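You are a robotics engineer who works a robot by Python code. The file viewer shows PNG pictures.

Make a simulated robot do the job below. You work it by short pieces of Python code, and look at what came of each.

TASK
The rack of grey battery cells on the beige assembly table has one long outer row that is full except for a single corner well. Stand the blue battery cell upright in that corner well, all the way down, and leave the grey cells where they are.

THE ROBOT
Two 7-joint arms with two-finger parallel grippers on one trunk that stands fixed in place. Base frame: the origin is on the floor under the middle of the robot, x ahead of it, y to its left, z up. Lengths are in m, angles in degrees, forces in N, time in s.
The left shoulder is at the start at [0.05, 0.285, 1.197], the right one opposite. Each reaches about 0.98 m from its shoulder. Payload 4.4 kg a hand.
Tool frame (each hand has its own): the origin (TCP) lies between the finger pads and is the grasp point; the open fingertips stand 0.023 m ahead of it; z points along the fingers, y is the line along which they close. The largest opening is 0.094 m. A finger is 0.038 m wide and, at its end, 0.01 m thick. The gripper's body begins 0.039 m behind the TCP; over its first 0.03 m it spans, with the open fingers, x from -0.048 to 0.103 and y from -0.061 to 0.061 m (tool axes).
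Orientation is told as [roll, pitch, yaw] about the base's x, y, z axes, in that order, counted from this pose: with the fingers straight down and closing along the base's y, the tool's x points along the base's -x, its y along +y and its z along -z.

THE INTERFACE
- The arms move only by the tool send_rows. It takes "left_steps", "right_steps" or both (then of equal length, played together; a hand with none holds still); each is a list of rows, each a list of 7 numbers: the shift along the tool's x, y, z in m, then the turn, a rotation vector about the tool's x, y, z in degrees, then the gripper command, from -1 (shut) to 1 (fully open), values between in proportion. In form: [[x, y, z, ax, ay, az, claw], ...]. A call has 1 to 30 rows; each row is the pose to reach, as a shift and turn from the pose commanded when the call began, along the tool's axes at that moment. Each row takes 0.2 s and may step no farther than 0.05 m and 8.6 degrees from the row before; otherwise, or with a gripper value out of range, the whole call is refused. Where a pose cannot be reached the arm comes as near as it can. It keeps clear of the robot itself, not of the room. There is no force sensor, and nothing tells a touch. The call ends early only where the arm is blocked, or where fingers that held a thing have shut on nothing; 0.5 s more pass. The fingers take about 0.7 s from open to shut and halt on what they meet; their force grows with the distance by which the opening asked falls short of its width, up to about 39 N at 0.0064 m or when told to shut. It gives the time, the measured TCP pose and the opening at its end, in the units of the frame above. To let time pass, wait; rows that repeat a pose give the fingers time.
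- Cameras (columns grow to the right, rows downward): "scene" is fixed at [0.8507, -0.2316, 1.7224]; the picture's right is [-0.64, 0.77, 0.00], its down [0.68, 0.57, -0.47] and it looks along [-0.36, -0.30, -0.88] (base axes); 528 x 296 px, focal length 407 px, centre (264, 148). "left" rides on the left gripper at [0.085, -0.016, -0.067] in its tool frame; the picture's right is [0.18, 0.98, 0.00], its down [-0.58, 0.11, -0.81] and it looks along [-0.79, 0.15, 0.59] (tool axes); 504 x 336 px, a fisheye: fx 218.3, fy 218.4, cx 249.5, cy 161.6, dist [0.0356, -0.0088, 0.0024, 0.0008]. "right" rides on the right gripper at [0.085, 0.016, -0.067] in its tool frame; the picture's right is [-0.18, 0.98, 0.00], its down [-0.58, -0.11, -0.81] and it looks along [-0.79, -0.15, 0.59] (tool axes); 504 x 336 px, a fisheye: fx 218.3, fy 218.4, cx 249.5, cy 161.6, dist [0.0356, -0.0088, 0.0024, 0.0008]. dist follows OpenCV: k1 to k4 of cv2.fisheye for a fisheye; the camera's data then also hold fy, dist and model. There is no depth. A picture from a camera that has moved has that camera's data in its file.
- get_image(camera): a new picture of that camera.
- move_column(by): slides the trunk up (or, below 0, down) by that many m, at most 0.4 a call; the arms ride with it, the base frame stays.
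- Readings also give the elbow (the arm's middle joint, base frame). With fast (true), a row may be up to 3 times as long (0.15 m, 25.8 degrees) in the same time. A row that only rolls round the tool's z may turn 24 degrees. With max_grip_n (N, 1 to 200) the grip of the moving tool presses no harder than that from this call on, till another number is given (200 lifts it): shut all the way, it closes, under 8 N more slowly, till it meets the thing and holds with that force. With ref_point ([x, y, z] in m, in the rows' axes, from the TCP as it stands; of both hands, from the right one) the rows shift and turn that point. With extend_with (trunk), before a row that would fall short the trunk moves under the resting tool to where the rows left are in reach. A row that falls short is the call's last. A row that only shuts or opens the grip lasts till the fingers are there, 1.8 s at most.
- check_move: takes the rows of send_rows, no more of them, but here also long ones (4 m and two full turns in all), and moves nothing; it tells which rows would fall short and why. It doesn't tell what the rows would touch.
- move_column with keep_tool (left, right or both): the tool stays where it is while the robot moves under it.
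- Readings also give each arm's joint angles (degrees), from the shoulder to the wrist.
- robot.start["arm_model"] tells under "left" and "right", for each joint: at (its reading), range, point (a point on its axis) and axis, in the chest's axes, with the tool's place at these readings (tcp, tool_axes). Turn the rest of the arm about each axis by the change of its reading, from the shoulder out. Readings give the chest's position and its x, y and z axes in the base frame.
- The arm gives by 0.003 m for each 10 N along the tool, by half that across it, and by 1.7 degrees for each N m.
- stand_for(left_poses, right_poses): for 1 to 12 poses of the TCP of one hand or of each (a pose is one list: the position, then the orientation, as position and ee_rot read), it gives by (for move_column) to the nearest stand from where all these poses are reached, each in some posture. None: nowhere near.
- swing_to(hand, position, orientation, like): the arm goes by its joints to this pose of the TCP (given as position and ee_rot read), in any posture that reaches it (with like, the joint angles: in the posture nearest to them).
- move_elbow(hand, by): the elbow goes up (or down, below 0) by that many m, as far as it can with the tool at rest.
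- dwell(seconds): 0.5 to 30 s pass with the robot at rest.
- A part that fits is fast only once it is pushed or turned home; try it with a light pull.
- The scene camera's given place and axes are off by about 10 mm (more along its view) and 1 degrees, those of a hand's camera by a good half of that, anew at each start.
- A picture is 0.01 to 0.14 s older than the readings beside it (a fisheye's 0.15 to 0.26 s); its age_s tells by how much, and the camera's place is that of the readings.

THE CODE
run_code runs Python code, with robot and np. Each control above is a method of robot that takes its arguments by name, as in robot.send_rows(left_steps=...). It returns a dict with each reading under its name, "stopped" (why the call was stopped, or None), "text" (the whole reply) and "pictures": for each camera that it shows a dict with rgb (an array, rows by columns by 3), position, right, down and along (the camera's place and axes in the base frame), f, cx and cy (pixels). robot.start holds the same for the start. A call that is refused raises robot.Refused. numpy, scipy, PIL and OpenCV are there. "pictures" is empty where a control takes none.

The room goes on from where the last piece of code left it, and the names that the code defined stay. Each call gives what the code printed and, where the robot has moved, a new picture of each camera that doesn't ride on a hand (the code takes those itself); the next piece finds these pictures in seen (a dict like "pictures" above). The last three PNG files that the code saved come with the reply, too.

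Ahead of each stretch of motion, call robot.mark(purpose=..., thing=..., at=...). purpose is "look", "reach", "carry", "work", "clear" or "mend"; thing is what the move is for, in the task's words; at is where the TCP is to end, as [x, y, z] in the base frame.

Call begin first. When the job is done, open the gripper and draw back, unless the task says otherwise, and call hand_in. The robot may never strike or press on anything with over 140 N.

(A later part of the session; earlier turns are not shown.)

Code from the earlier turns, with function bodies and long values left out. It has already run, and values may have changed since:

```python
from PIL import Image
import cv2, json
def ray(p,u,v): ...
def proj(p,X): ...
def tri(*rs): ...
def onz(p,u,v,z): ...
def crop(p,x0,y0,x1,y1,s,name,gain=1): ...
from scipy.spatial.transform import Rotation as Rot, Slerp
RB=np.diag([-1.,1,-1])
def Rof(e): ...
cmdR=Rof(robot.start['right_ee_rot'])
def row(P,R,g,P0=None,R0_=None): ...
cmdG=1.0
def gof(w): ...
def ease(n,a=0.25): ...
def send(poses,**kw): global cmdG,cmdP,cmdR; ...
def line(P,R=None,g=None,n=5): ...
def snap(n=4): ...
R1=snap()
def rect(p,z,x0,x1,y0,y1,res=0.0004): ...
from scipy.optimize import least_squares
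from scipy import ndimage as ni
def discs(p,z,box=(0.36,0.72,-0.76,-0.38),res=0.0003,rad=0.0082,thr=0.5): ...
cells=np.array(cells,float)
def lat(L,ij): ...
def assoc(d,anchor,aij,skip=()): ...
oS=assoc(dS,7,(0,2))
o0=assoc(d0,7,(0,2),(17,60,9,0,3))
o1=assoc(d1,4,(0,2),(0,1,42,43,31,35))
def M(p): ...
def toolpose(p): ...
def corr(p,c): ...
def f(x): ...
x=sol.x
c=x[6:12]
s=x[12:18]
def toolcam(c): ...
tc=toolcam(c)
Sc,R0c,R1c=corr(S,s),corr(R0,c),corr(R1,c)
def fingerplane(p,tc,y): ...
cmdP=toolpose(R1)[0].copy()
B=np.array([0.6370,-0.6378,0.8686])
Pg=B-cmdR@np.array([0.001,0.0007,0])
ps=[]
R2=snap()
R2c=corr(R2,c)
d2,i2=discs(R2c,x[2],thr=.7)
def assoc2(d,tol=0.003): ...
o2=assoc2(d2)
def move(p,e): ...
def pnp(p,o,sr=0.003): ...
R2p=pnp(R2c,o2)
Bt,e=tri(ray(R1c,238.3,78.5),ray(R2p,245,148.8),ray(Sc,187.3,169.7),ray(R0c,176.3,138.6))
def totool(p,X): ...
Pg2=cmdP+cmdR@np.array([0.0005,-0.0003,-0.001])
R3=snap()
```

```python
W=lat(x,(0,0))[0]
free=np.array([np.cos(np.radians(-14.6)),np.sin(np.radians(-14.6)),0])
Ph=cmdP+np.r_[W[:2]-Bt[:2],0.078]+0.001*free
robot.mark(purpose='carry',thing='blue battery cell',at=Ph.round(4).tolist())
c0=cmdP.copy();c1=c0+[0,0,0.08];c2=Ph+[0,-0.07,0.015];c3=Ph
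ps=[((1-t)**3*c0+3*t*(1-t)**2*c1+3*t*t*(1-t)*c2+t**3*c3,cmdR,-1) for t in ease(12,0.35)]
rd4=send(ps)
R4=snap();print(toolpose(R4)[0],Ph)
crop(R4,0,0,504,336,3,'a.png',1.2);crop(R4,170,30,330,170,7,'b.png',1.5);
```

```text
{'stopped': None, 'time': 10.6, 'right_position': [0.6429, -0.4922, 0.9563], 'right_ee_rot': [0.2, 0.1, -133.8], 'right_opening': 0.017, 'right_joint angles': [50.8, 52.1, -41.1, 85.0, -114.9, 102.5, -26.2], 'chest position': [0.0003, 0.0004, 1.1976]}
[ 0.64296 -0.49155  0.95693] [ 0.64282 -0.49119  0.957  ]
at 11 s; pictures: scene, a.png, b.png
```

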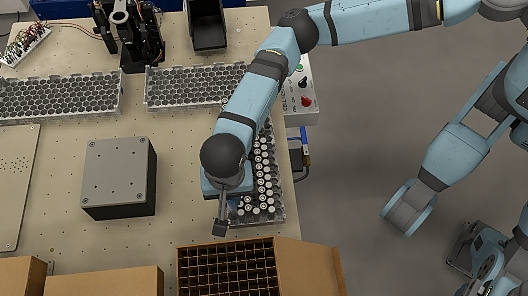

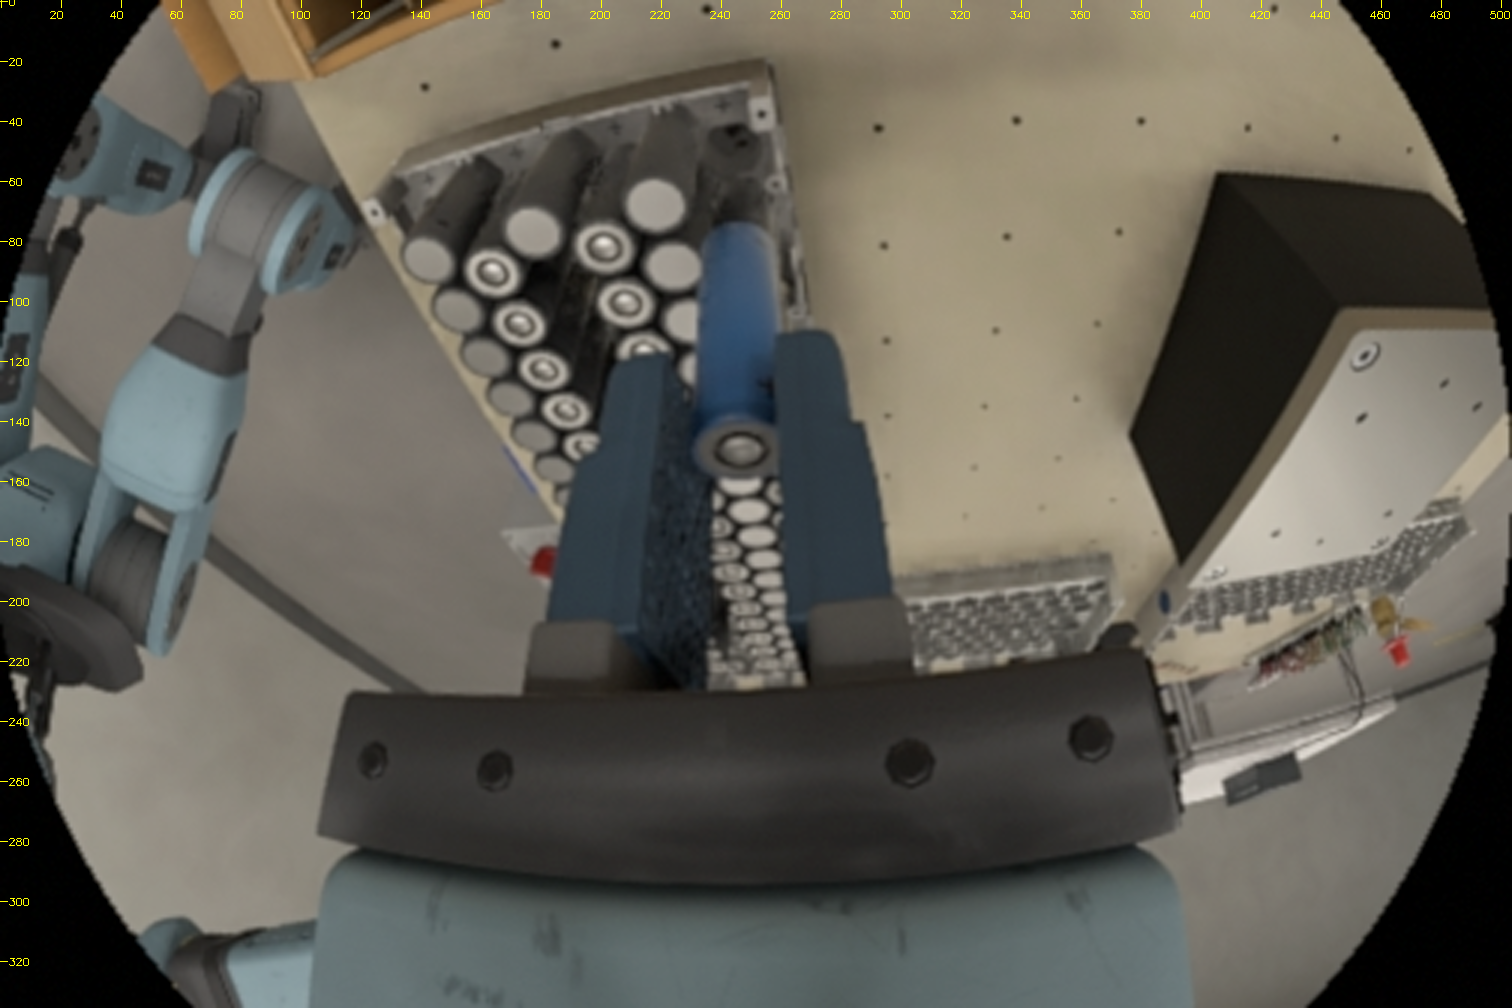

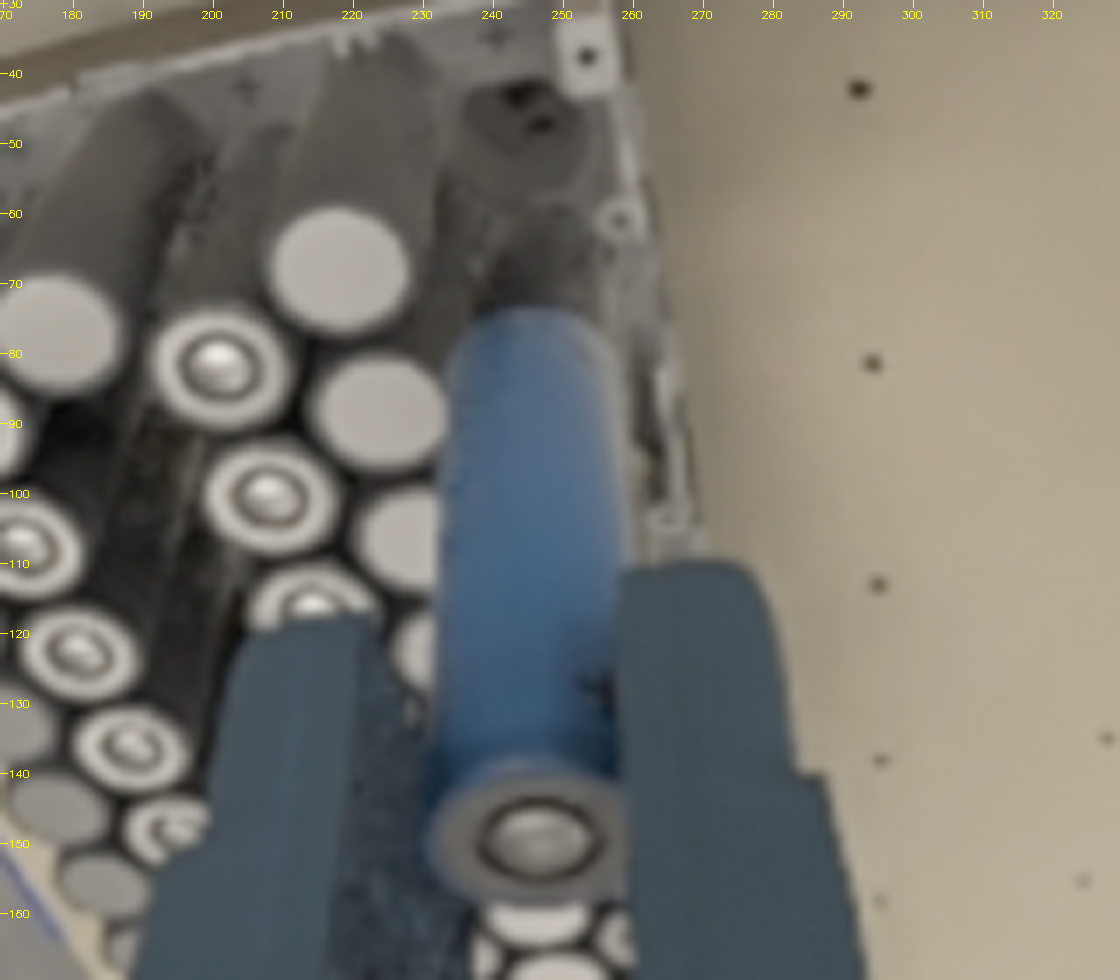

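```python
R4c=corr(R4,c)
d4,i4=discs(R4c,x[2],thr=.8);Image.fromarray(i4).save('a.png')
o4=assoc2(d4);R4p=pnp(R4c,o4)
print(np.c_[o4[0],proj(R4p,lat(x,o4[0]))-o4[1]].round(2))
def circ(C,r,n=120):
    t=np.linspace(0,2*np.pi,n);return C+r*np.c_[np.cos(t),np.sin(t),0*t]
def overlay(p,curves,box,s,name,gain=1.6):
    im=crop(p,*box,s,name,gain)
    for cv,col in curves:
        uv=(proj(p,cv)-box[:2]+.5)*s
        for q in uv: cv2.circle(im,(int(q[0]),int(q[1])),1,col,-1)
    Image.fromarray(im).save(name)
def fromtool(p,X): return p['position']+M(p)@M(tc).T@(X-tc['position'])
R3p=pnp(corr(R3,c),assoc2(discs(corr(R3,c),x[2],thr=.75)[0]))
Tt=totool(R3p,onz(R3p,246.6,149.3,Bt[2]));Tb=totool(R3p,Bt-[0,0,0.065]);print(Tt,Tb)
top=fromtool(R4p,Tt);bot=fromtool(R4p,Tb);print(top,bot,W)
overlay(R4p,[(circ(top,0.0092),(255,0,0)),(circ(bot,0.0092),(255,0,0)),(circ((top+bot)/2,0.0092),(255,0,0)),(circ(np.r_[W[:2],0.824],0.0094,50),(0,255,0))],(210,30,290,170),9,'b.png')
overlay(R2p,[(circ(Bt,0.0092),(255,0,0)),(circ(Bt-[0,0,0.065],0.0092),(255,0,0)),(circ(Bt-[0,0,0.0325],0.0092),(255,0,0))],(210,30,290,170),9,'c.png')
```

```text
pnp 0 [0. 0. 0. 0. 0. 0.] 0.0
[]
pnp 34 [ 0.00049  0.00023 -0.00098  0.00164  0.00352 -0.00152] 0.06159583607178831
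[0.00027 0.00021 0.00947] [ 0.00006 -0.00092  0.07447]
[ 0.64333 -0.4915   0.94747] [ 0.64255 -0.49091  0.88246] [ 0.64296 -0.49126  0.87268]
at 11 s; pictures: a.png, b.png, c.png
```

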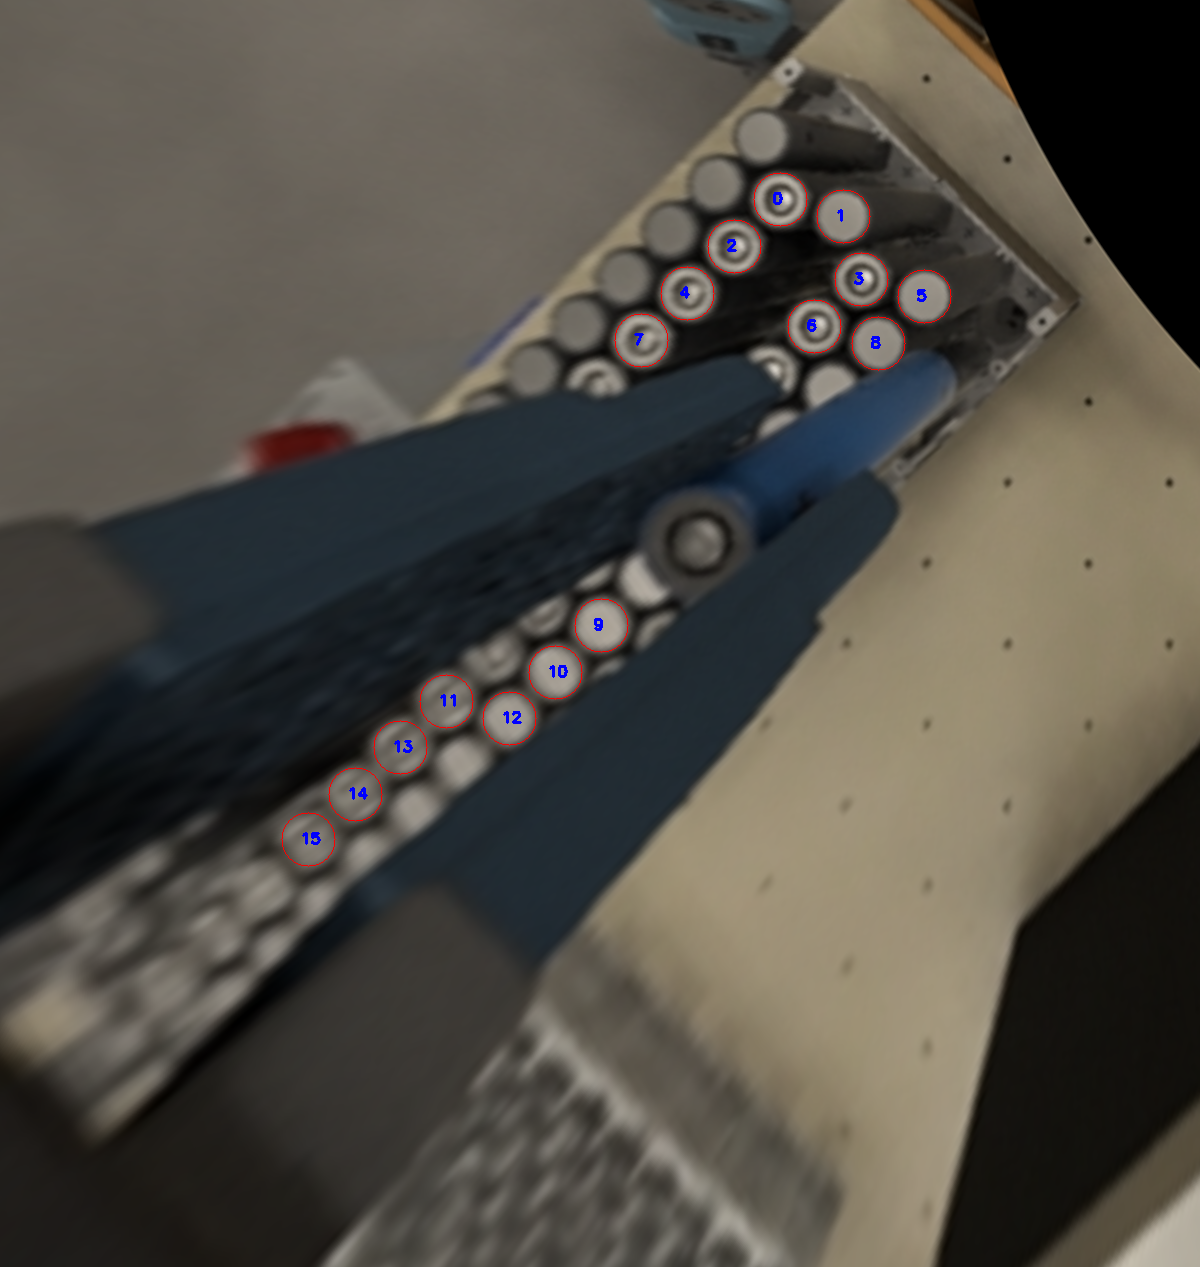

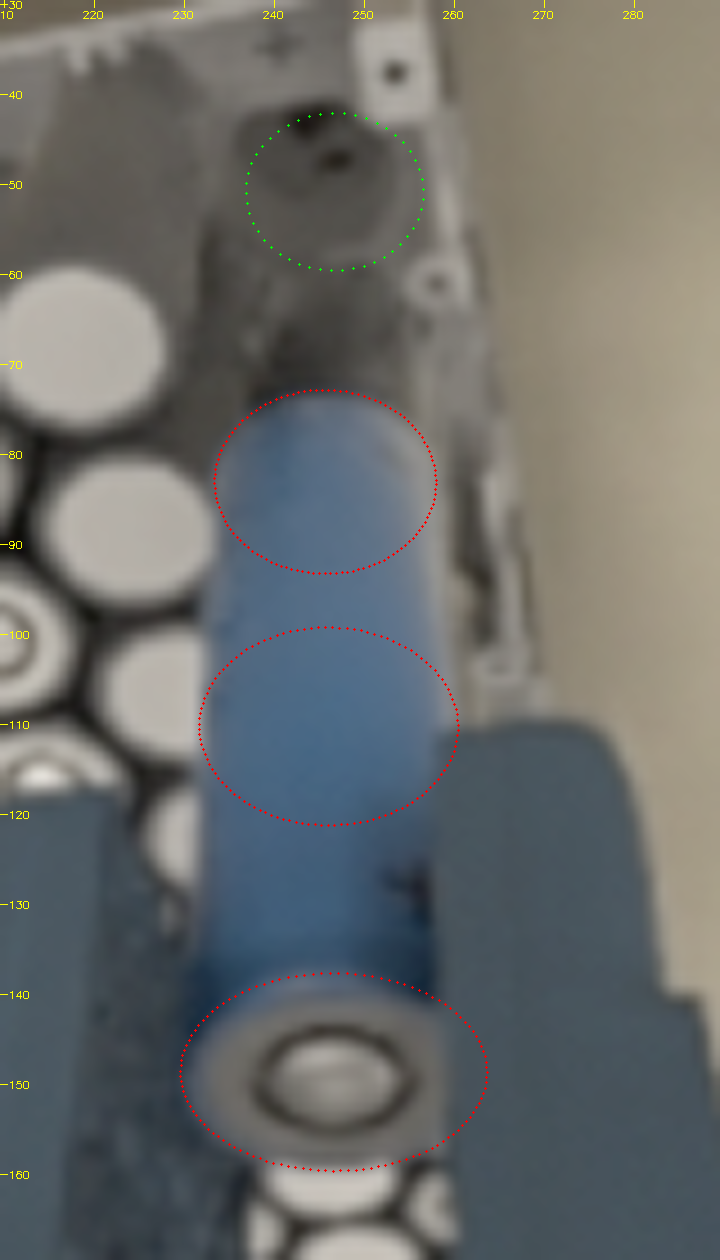

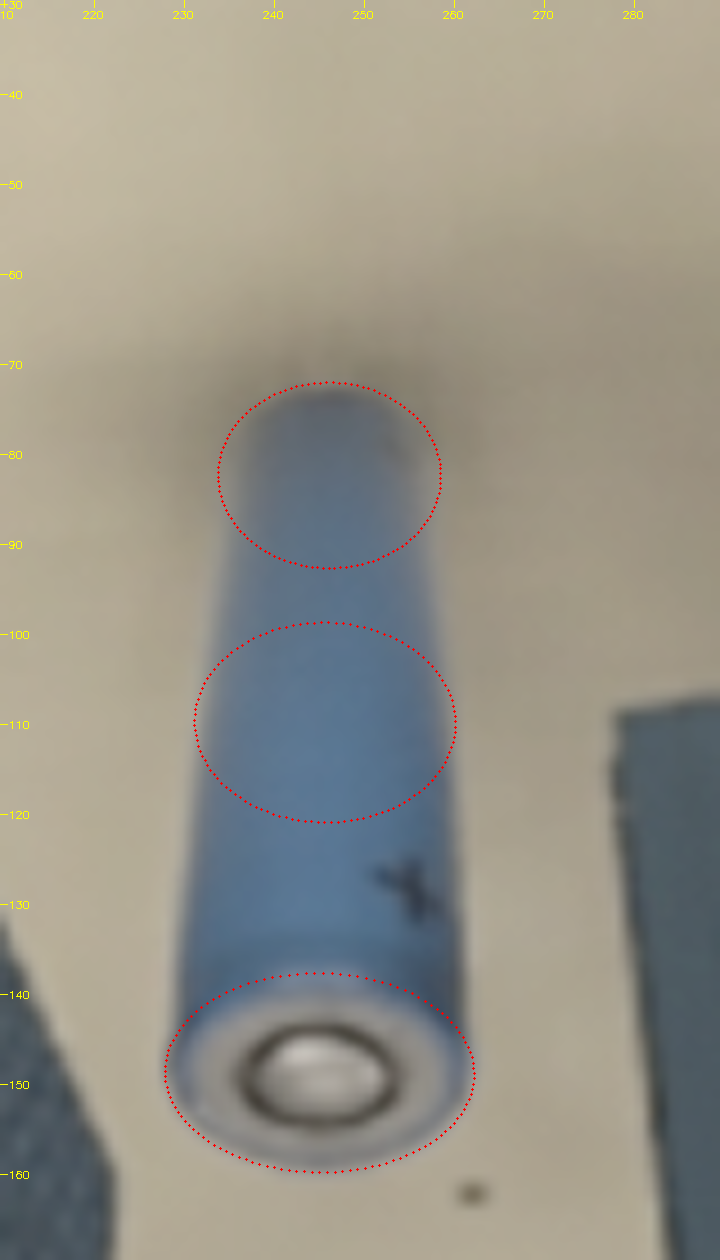

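```python
S4=seen['scene'];dS4,_=discs(corr(S4,s),x[2],thr=.7);oo=assoc2(dS4);print('scene shift px',np.median(proj(Sc,lat(x,oo[0]))-oo[1],0),len(oo[0]))
def pnp(p,o,sr=0.004):
    so=least_squares(lambda e:np.r_[(proj(move(p,e),lat(x,o[0]))-o[1]).ravel()/0.1,e[:3]/0.004,e[3:]/sr],np.zeros(6),loss='soft_l1',x_scale=0.001)
    print('pnp',len(o[0]),so.x,np.median(abs(so.fun))*.1);return move(p,so.x)
o4=assoc2(d4,0.006);R4p=pnp(R4c,o4)
print(np.c_[o4[0],proj(R4p,lat(x,o4[0]))-o4[1]].round(2))
top=fromtool(R4p,Tt);bot=fromtool(R4p,Tb);print(top,bot,W)
overlay(R4p,[(circ(bot,0.0092),(255,0,0)),(circ(np.r_[W[:2],0.824],0.0094,50),(0,255,0))],(200,20,290,110),11,'b.png')
Image.fromarray(np.hstack([rect(p,0.803,0.58,0.80,-0.68,-0.38,0.0005)[0] for p in (Sc,R4p,R1c)])).save('a.png')
```

```text
scene shift px [-0.00761  0.00422] 25
pnp 16 [ 0.00154 -0.00387 -0.00033  0.00323  0.00638 -0.00069] 0.03932430971357803
[[  0.     4.    -0.12  -0.  ]
 [  0.5    3.     0.11  -0.04]
 [ -1.     4.    -0.12  -0.01]
 [  0.     2.     0.1    0.21]
 [ -2.     4.    -0.05  -0.02]
 [  0.5    1.     0.04   0.03]
 [ -1.     2.     0.02   0.05]
 [ -3.     4.     0.03   0.01]
 [ -0.5    1.    -0.04  -0.1 ]
 [ -6.5    1.    -0.02  -0.06]
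 [ -7.5    1.    -0.04  -0.07]
 [ -9.     2.    -0.01   0.  ]
 [ -8.5    1.    -0.01  -0.08]
 [-10.     2.     0.     0.03]
 [-11.     2.    -0.01   0.04]
 [-12.     2.     0.32   0.07]]
[ 0.64434 -0.49507  0.94745] [ 0.64315 -0.49427  0.88245] [ 0.64296 -0.49126  0.87268]
at 11 s; pictures: b.png, a.png
```

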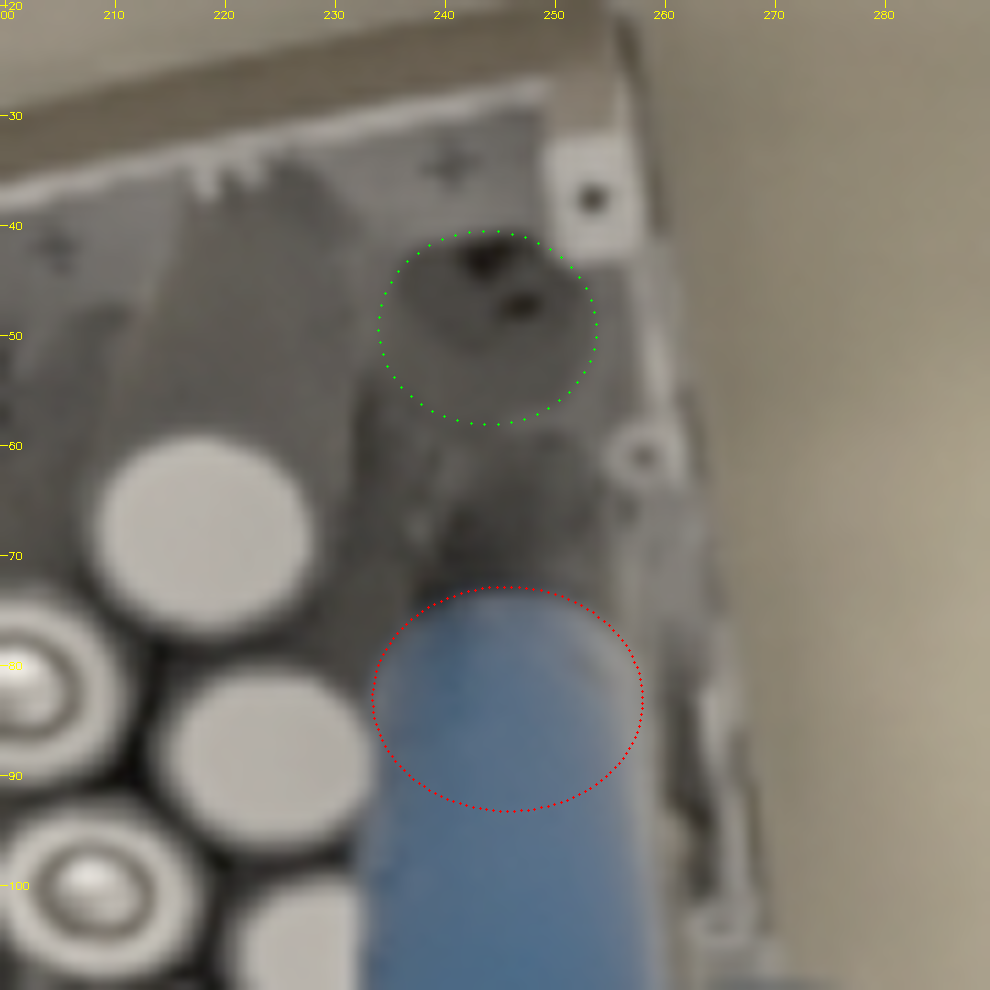

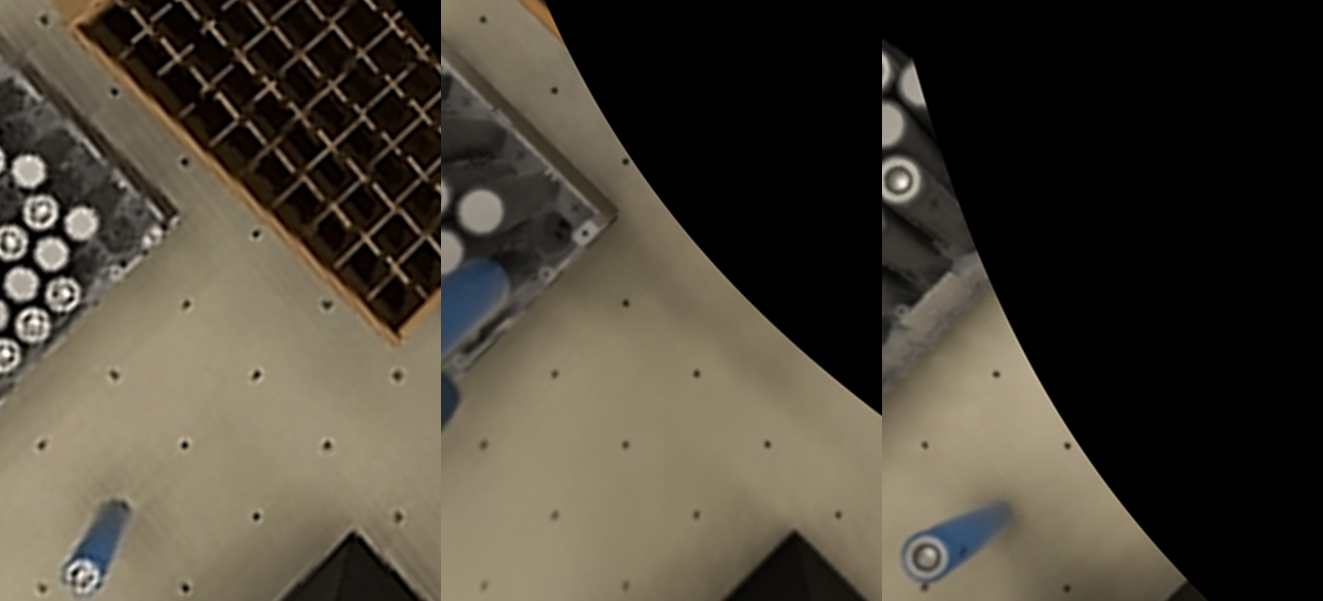

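```python
def plan(p,top,bot,goal,k=1.0):
    a=(top-bot)/np.linalg.norm(top-bot);dR=Rot.from_rotvec(k*np.cross(a,[0,0,1])).as_matrix()
    T=fromtool(p,np.zeros(3));Tn=goal+dR@(T-bot)
    return cmdP+(Tn-T),dR@cmdR
P5,Rr5=plan(R4p,top,bot,np.r_[W[:2],0.829],0.85);print(P5-cmdP)
robot.mark(purpose='carry',thing='blue battery cell',at=P5.round(4).tolist())
rv=Rot.from_matrix(cmdR.T@Rr5).as_rotvec();ps=[]
for s_ in ease(8,0.3):
    h=min(1,s_*1.5);ps.append((cmdP+(P5-cmdP)*np.array([h,h,s_]),cmdR@Rot.from_rotvec(rv*h).as_matrix(),-1))
rd5=send(ps)
def look(name='b.png'):
    p=snap();pc=corr(p,c);d,im=discs(pc,x[2],thr=.8);o=assoc2(d,0.007);pp=pnp(pc,o)
    d,im=discs(pp,x[2],thr=.8);o=assoc2(d,0.002);pp=pnp(pc,o)
    top=fromtool(pp,Tt);bot=fromtool(pp,Tb);print('top-W',top-W,'bot-W',bot-W,'bot z',bot[2],'tcp',fromtool(pp,np.zeros(3)))
    overlay(pp,[(circ(top,0.0092,60),(255,0,0)),(circ(bot,0.0092,60),(255,0,0)),(circ(np.r_[W[:2],0.824],0.0094,40),(0,255,0))],(190,45,300,165),9,name)
    crop(pp,0,0,504,336,3,'a.png',1.2)
    return pp,top,bot
R5p,top,bot=look()
```

```text
[-0.00135  0.00379 -0.05344]
{'stopped': None, 'time': 12.5, 'right_position': [0.6425, -0.4873, 0.9034], 'right_ee_rot': [1.1, 0.3, -133.7], 'right_opening': 0.017, 'right_joint angles': [46.4, 51.0, -41.5, 83.9, -118.0, 97.3, -26.6], 'chest position': [0.0003, 0.0003, 1.1978]}
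pnp 11 [ 0.00089 -0.00072 -0.00028  0.00524  0.00943 -0.00186] 0.03766940607677327
pnp 11 [ 0.00098 -0.00076 -0.00024  0.00539  0.00948 -0.00212] 0.03802539778337177
top-W [0.00031 0.00217 0.02155] bot-W [-0.00025  0.00249 -0.04345] bot z 0.8292257468910422 tcp [ 0.64288 -0.48909  0.9037 ]
at 13 s; pictures: scene, b.png, a.png
```

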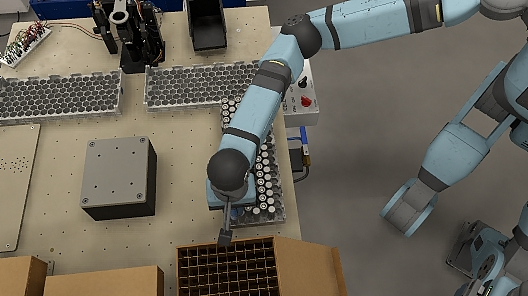

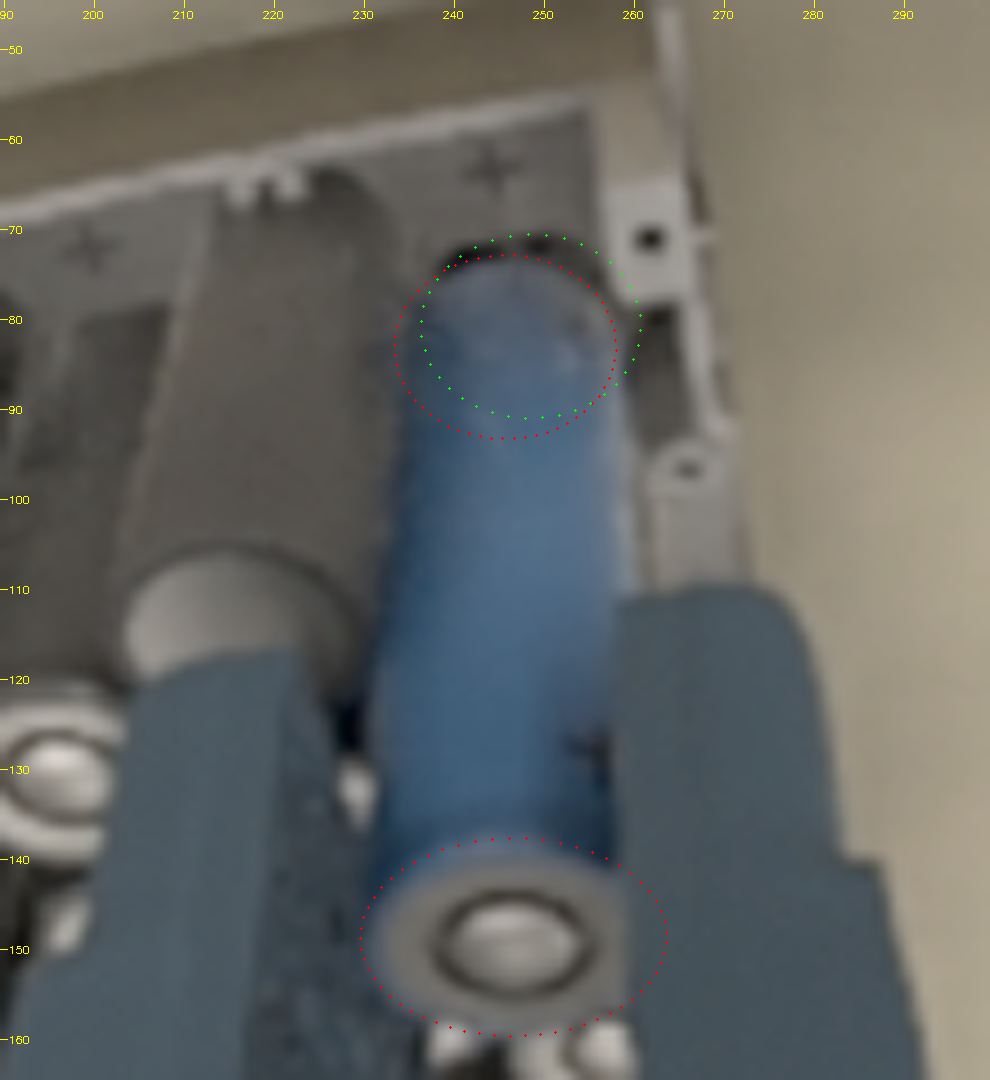

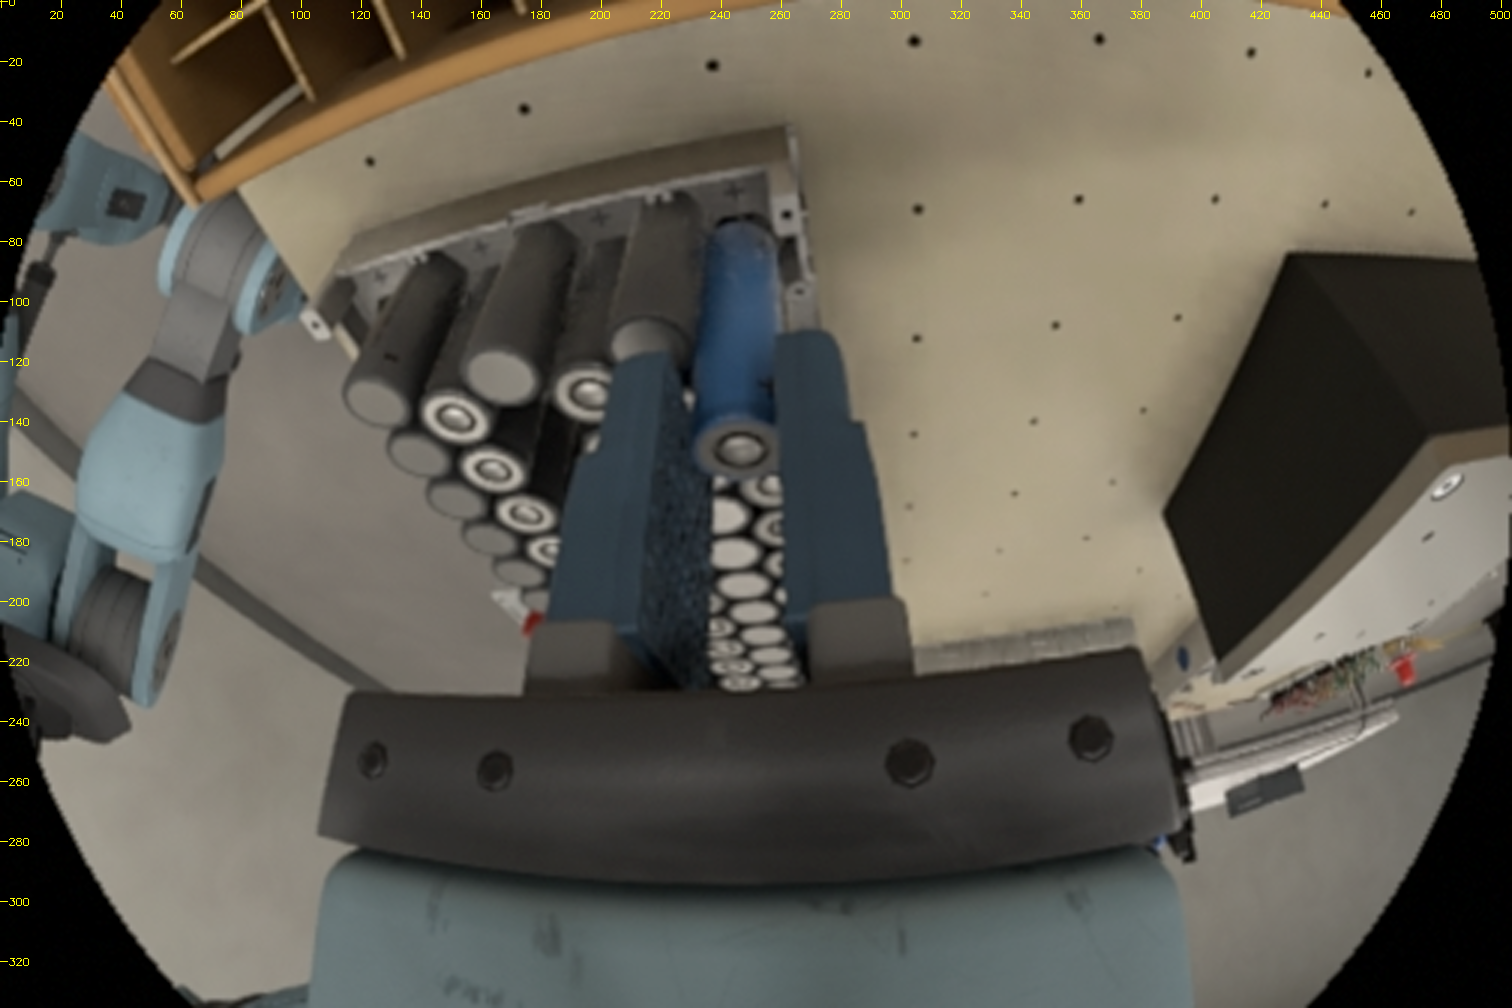

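```python
def holes(p,H):
    g=p['rgb'].astype(float).mean(2);out=[]
    for i in range(-6,4):
        for j in range(-5,6):
            uv=proj(p,lat(H,(i,j))[0]);u,v=np.round(uv).astype(int)
            if not(8<u<g.shape[1]-8 and 8<v<g.shape[0]-8):continue
            w=g[v-5:v+6,u-5:u+6];bd=np.r_[w[0],w[-1],w[:,0],w[:,-1]];col=p['rgb'][v-5,u].astype(float)
            if bd.std()>5 or col[0]-col[2]<15 or np.median(bd)-w.min()<15:continue
            a=np.median(bd)-w;a=np.clip(a-0.25*a.max(),0,None);cy,cx=ni.center_of_mass(a)
            out.append((i,j,u-5+cx,v-5+cy))
    out=np.array(out);return out[:,:2],out[:,2:]
h0=onz(R4p,292.4,42.3,0.803);H=np.r_[h0,np.radians(45),0.05,0.05]
views=[Sc,R0c,R1c,R2p,R4p,R5p]
obsL=[oS,o0,o1,o2,o4,assoc2(discs(R5p,x[2],thr=.8)[0],0.002)]
obsH=[holes(p,H) for p in views];print([len(o[0]) for o in obsH])
def g(y):
    Hh=np.r_[y[:5],y[4]];r=[]
    for k,p in enumerate(views):
        e=y[5+6*k:11+6*k];q=move(p,e)
        r+=[(proj(q,lat(x,obsL[k][0]))-obsL[k][1]).ravel()/.1,(proj(q,lat(Hh,obsH[k][0]))-obsH[k][1]).ravel()/.15,e[:3]/0.005,e[3:]/0.01]
    return np.concatenate(r)
so=least_squares(g,np.r_[H[:5],np.zeros(36)],loss='soft_l1',x_scale=0.001);y=so.x;H=np.r_[y[:5],y[4]];print(H,y[5:].reshape(-1,6),np.median(abs(so.fun)))
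def pnp2(p):
    o=assoc2(discs(p,x[2],thr=.8)[0],0.002);oh=holes(p,H)
    so=least_squares(lambda e:np.r_[(proj(move(p,e),lat(x,o[0]))-o[1]).ravel()/0.1,(proj(move(p,e),lat(H,oh[0]))-oh[1]).ravel()/0.15,e[:3]/0.004,e[3:]/0.01],np.zeros(6),loss='soft_l1',x_scale=0.001)
    print('pnp2',len(o[0]),len(oh[0]),so.x,np.median(abs(so.fun)));return move(p,so.x)
R2p=pnp2(R2p);R3p=pnp2(R3p);R4p=pnp2(R4p);R5p=pnp2(R5p);R1p=pnp2(R1c)
Bt,e=tri(ray(R1p,238.3,78.5),ray(R2p,245,148.8),ray(move(Sc,y[5:11]),187.3,169.7),ray(move(R0c,y[11:17]),176.3,138.6));print(Bt,e)
Tt=totool(R3p,onz(R3p,246.6,149.3,Bt[2]));Tb=totool(R3p,Bt-[0,0,0.065]);print(Tt,Tb)
for p in (R3p,R4p,R5p): print(fromtool(p,Tt)-W,fromtool(p,Tb)-W,fromtool(p,np.zeros(3)),Rot.from_matrix(M(p)@M(tc).T@RB).as_euler('xyz',degrees=True))
p=snap();q=dict(R5p);q['rgb']=p['rgb'];pnp2(q)
overlay(R5p,[(circ(fromtool(R5p,Tb),0.0092,60),(255,0,0)),(circ(np.r_[W[:2],0.824],0.0094,40),(0,255,0)),(circ(lat(x,(0.5,1))[0],0.0082,40),(0,255,0)),(circ(lat(x,(0.5,3))[0],0.0082,40),(0,255,0)),(circ(lat(x,(0,2))[0],0.0082,40),(0,255,0))],(150,50,280,145),10,'b.png')
```

```text
[14, 7, 8, 10, 20, 20]
[ 0.67236 -0.5314   0.80355  0.78519  0.05005  0.05005] [[ 0.00034  0.00122 -0.00137 -0.00157  0.00077  0.0003 ]
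 [-0.00022  0.00027 -0.00019 -0.00048 -0.00086 -0.00048]
 [ 0.00044  0.00009 -0.00073  0.00146  0.00308  0.00161]
 [-0.00008  0.00003 -0.00019  0.00032  0.00073  0.00014]
 [-0.00032  0.00032  0.00022 -0.00224 -0.00223 -0.00012]
 [-0.00044  0.00038  0.00062 -0.0033  -0.00547  0.00002]] 0.3641947531574867
pnp2 32 10 [-0.00008  0.00002 -0.00019  0.00035  0.0007   0.00012] 0.5248930418495945
pnp2 33 9 [-0.00004  0.00002 -0.00026  0.00045  0.00115  0.00013] 0.508964349700231
pnp2 16 18 [-0.00034  0.00034  0.00025 -0.00225 -0.00242 -0.00001] 0.3742027580406434
pnp2 11 20 [-0.0004   0.00032  0.00065 -0.00302 -0.0054  -0.00022] 0.4865328321361062
pnp2 35 8 [ 0.00049  0.00003 -0.00077  0.00172  0.00331  0.00154] 0.3211295788747748
[ 0.6371  -0.63767  0.86835] [np.float64(9.567491451203657e-05), np.float64(0.0003088357185228843), np.float64(0.00042835393755566887), np.float64(0.00020344183301175092)]
[0.00051 0.00025 0.00927] [ 0.00027 -0.00076  0.07427]
[-0.00493 -0.14707 -0.00433] [-0.00586 -0.14642 -0.06933] [ 0.6375  -0.63853  0.87762] [  -0.09278    0.05961 -133.84966]
[ 0.00142 -0.00351  0.07516] [ 0.00045 -0.00295  0.01016] [ 0.64386 -0.49496  0.95711] [  -0.06869   -0.02971 -133.89029]
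[0.00051 0.00242 0.02216] [ 0.00036  0.00244 -0.04285] [ 0.64283 -0.48896  0.9041 ] [   0.78465    0.13648 -133.857  ]
pnp2 11 22 [-0.00006  0.00008 -0.00005 -0.00045 -0.00005  0.00028] 0.5211648437080759
at 13 s; pictures: b.png
```

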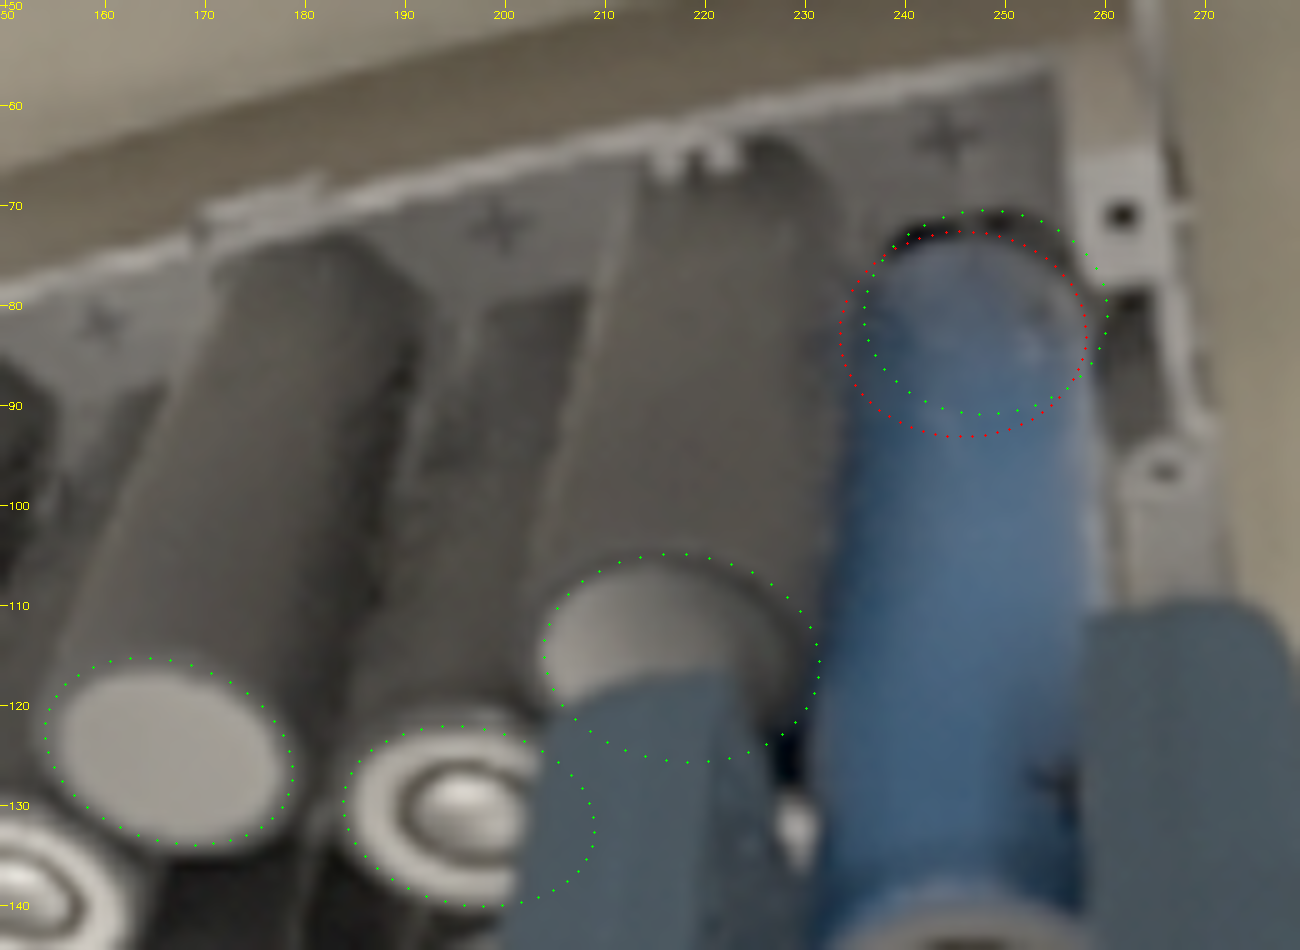

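```python
P6=cmdP+[-0.0004,-0.0024,-0.003]
robot.mark(purpose='carry',thing='blue battery cell',at=P6.round(4).tolist())
d=P6-cmdP
rd6=send([(cmdP+d*np.array(k),cmdR,-1) for k in ([.8,.8,.4],[1,1,.85],[1,1,1])])
def look(name='b.png'):
    p=snap();pc=corr(p,c);d,im=discs(pc,x[2],thr=.8);o=assoc2(d,0.007);pp=pnp(pc,o,0.002)
    pp=pnp2(pnp2(pp))
    top=fromtool(pp,Tt);bot=fromtool(pp,Tb);print('top-W',top-W,'bot-W',bot-W,'bot z',bot[2],'tcp',fromtool(pp,np.zeros(3)))
    overlay(pp,[(circ(top,0.0092,60),(255,0,0)),(circ(top,0.0045,30),(255,0,0)),(circ(bot,0.0092,60),(255,0,0)),(circ(np.r_[W[:2],0.824],0.0094,40),(0,255,0)),(circ(lat(x,(0.5,1))[0],0.0082,40),(0,255,0))],(190,45,300,165),9,name)
    crop(pp,190,45,300,165,9,'a.png',1.6)
    return pp,top,bot
R6p,top,bot=look()
```

```text
{'stopped': None, 'time': 13.3, 'right_position': [0.6418, -0.4898, 0.9003], 'right_ee_rot': [1.0, 0.4, -133.8], 'right_opening': 0.017, 'right_joint angles': [46.2, 51.0, -41.6, 83.7, -118.0, 96.9, -26.9], 'chest position': [0.0002, 0.0004, 1.1978]}
pnp 11 [ 0.00184 -0.0012   0.00003  0.00621  0.00356 -0.00118] 0.05946433000780345
pnp2 11 22 [-0.00013  0.00036 -0.00044 -0.00201  0.00127  0.00134] 0.7524132537523739
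pnp2 11 22 [ 0.      -0.00001 -0.       0.00001  0.00001 -0.00003] 0.7634948547779649
top-W [0.00052 0.00088 0.01821] bot-W [ 0.00034  0.001   -0.0468 ] bot z 0.8258831563571154 tcp [ 0.64284 -0.4905   0.90016]
at 13 s; pictures: scene, b.png, a.png
```

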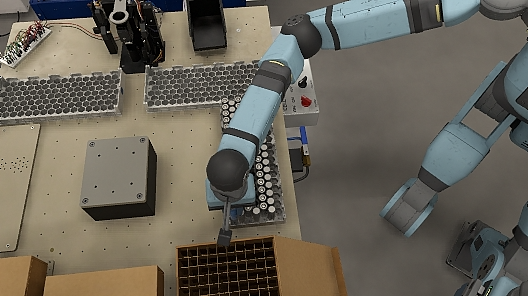

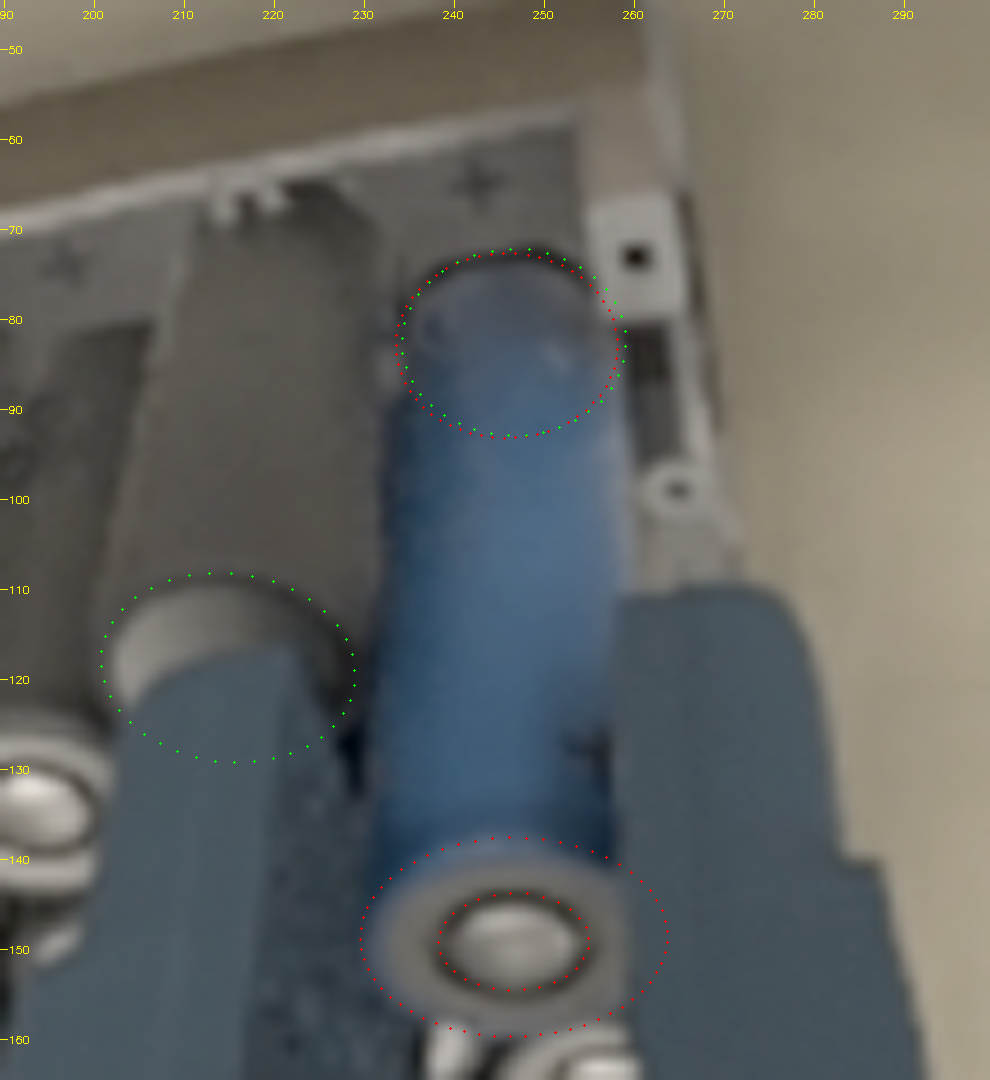

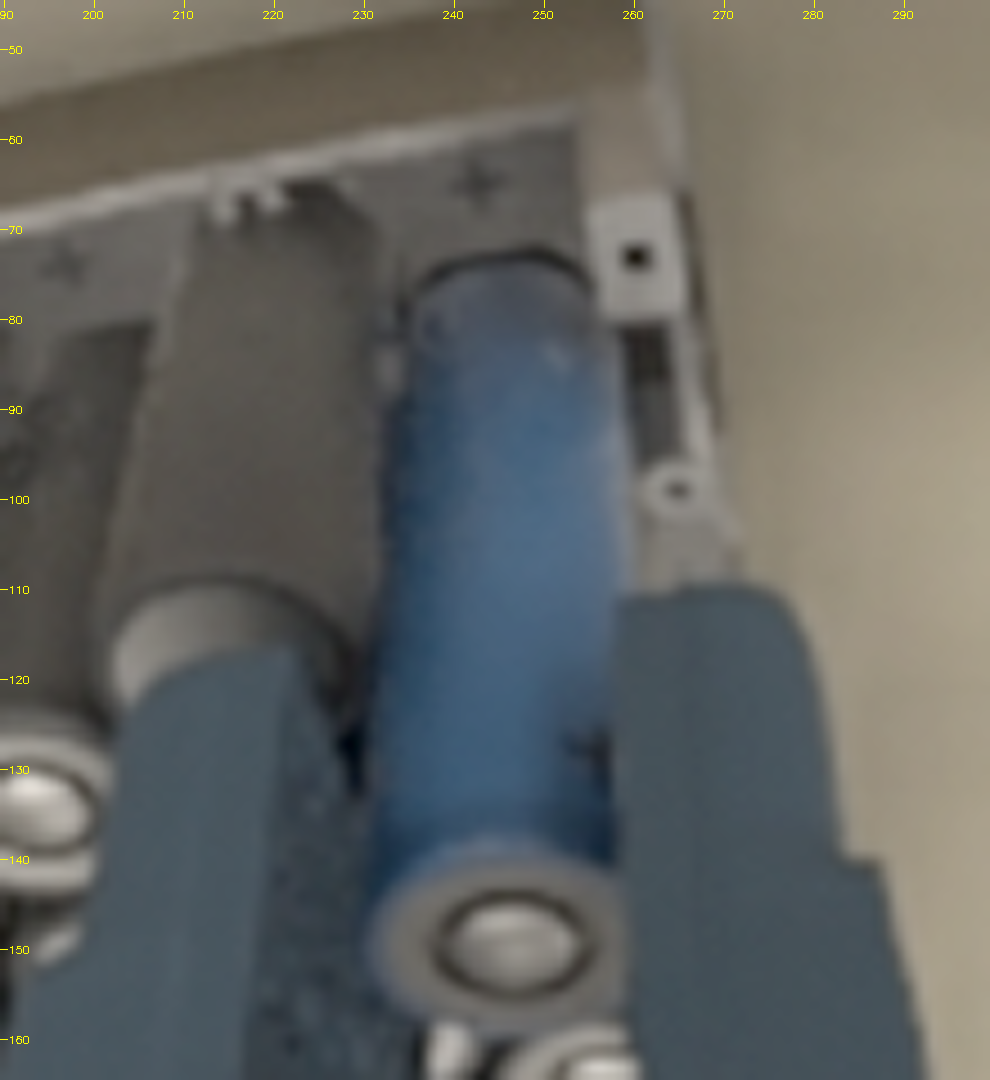

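```python
P7=cmdP+[-0.0003,-0.0009,-0.007]
robot.mark(purpose='carry',thing='blue battery cell',at=P7.round(4).tolist())
d=P7-cmdP
rd7=send([(cmdP+d*np.array(k),cmdR,-1) for k in ([1,1,.05],[1,1,.25],[1,1,.55],[1,1,.85],[1,1,1])])
R7p,top,bot=look()
```

```text
{'stopped': None, 'time': 14.5, 'right_position': [0.6413, -0.4905, 0.8975], 'right_ee_rot': [1.2, 0.3, -133.8], 'right_opening': 0.017, 'right_joint angles': [45.9, 51.1, -41.7, 83.5, -118.1, 96.5, -27.0], 'chest position': [0.0, 0.0012, 1.197]}
pnp 10 [ 0.0024  -0.00139 -0.00122  0.00598  0.00109 -0.00615] 0.057243459602629734
pnp2 10 22 [-0.00048  0.00074 -0.00089 -0.00354  0.00242  0.00363] 0.5833239828579433
pnp2 10 22 [-0.       0.      -0.      -0.00001 -0.00001  0.00001] 0.5822806483345804
top-W [-0.00013 -0.00038  0.01523] bot-W [-0.00015 -0.00037 -0.04978] bot z 0.8228950834753916 tcp [ 0.64217 -0.49176  0.89717]
at 15 s; pictures: scene, b.png, a.png
```

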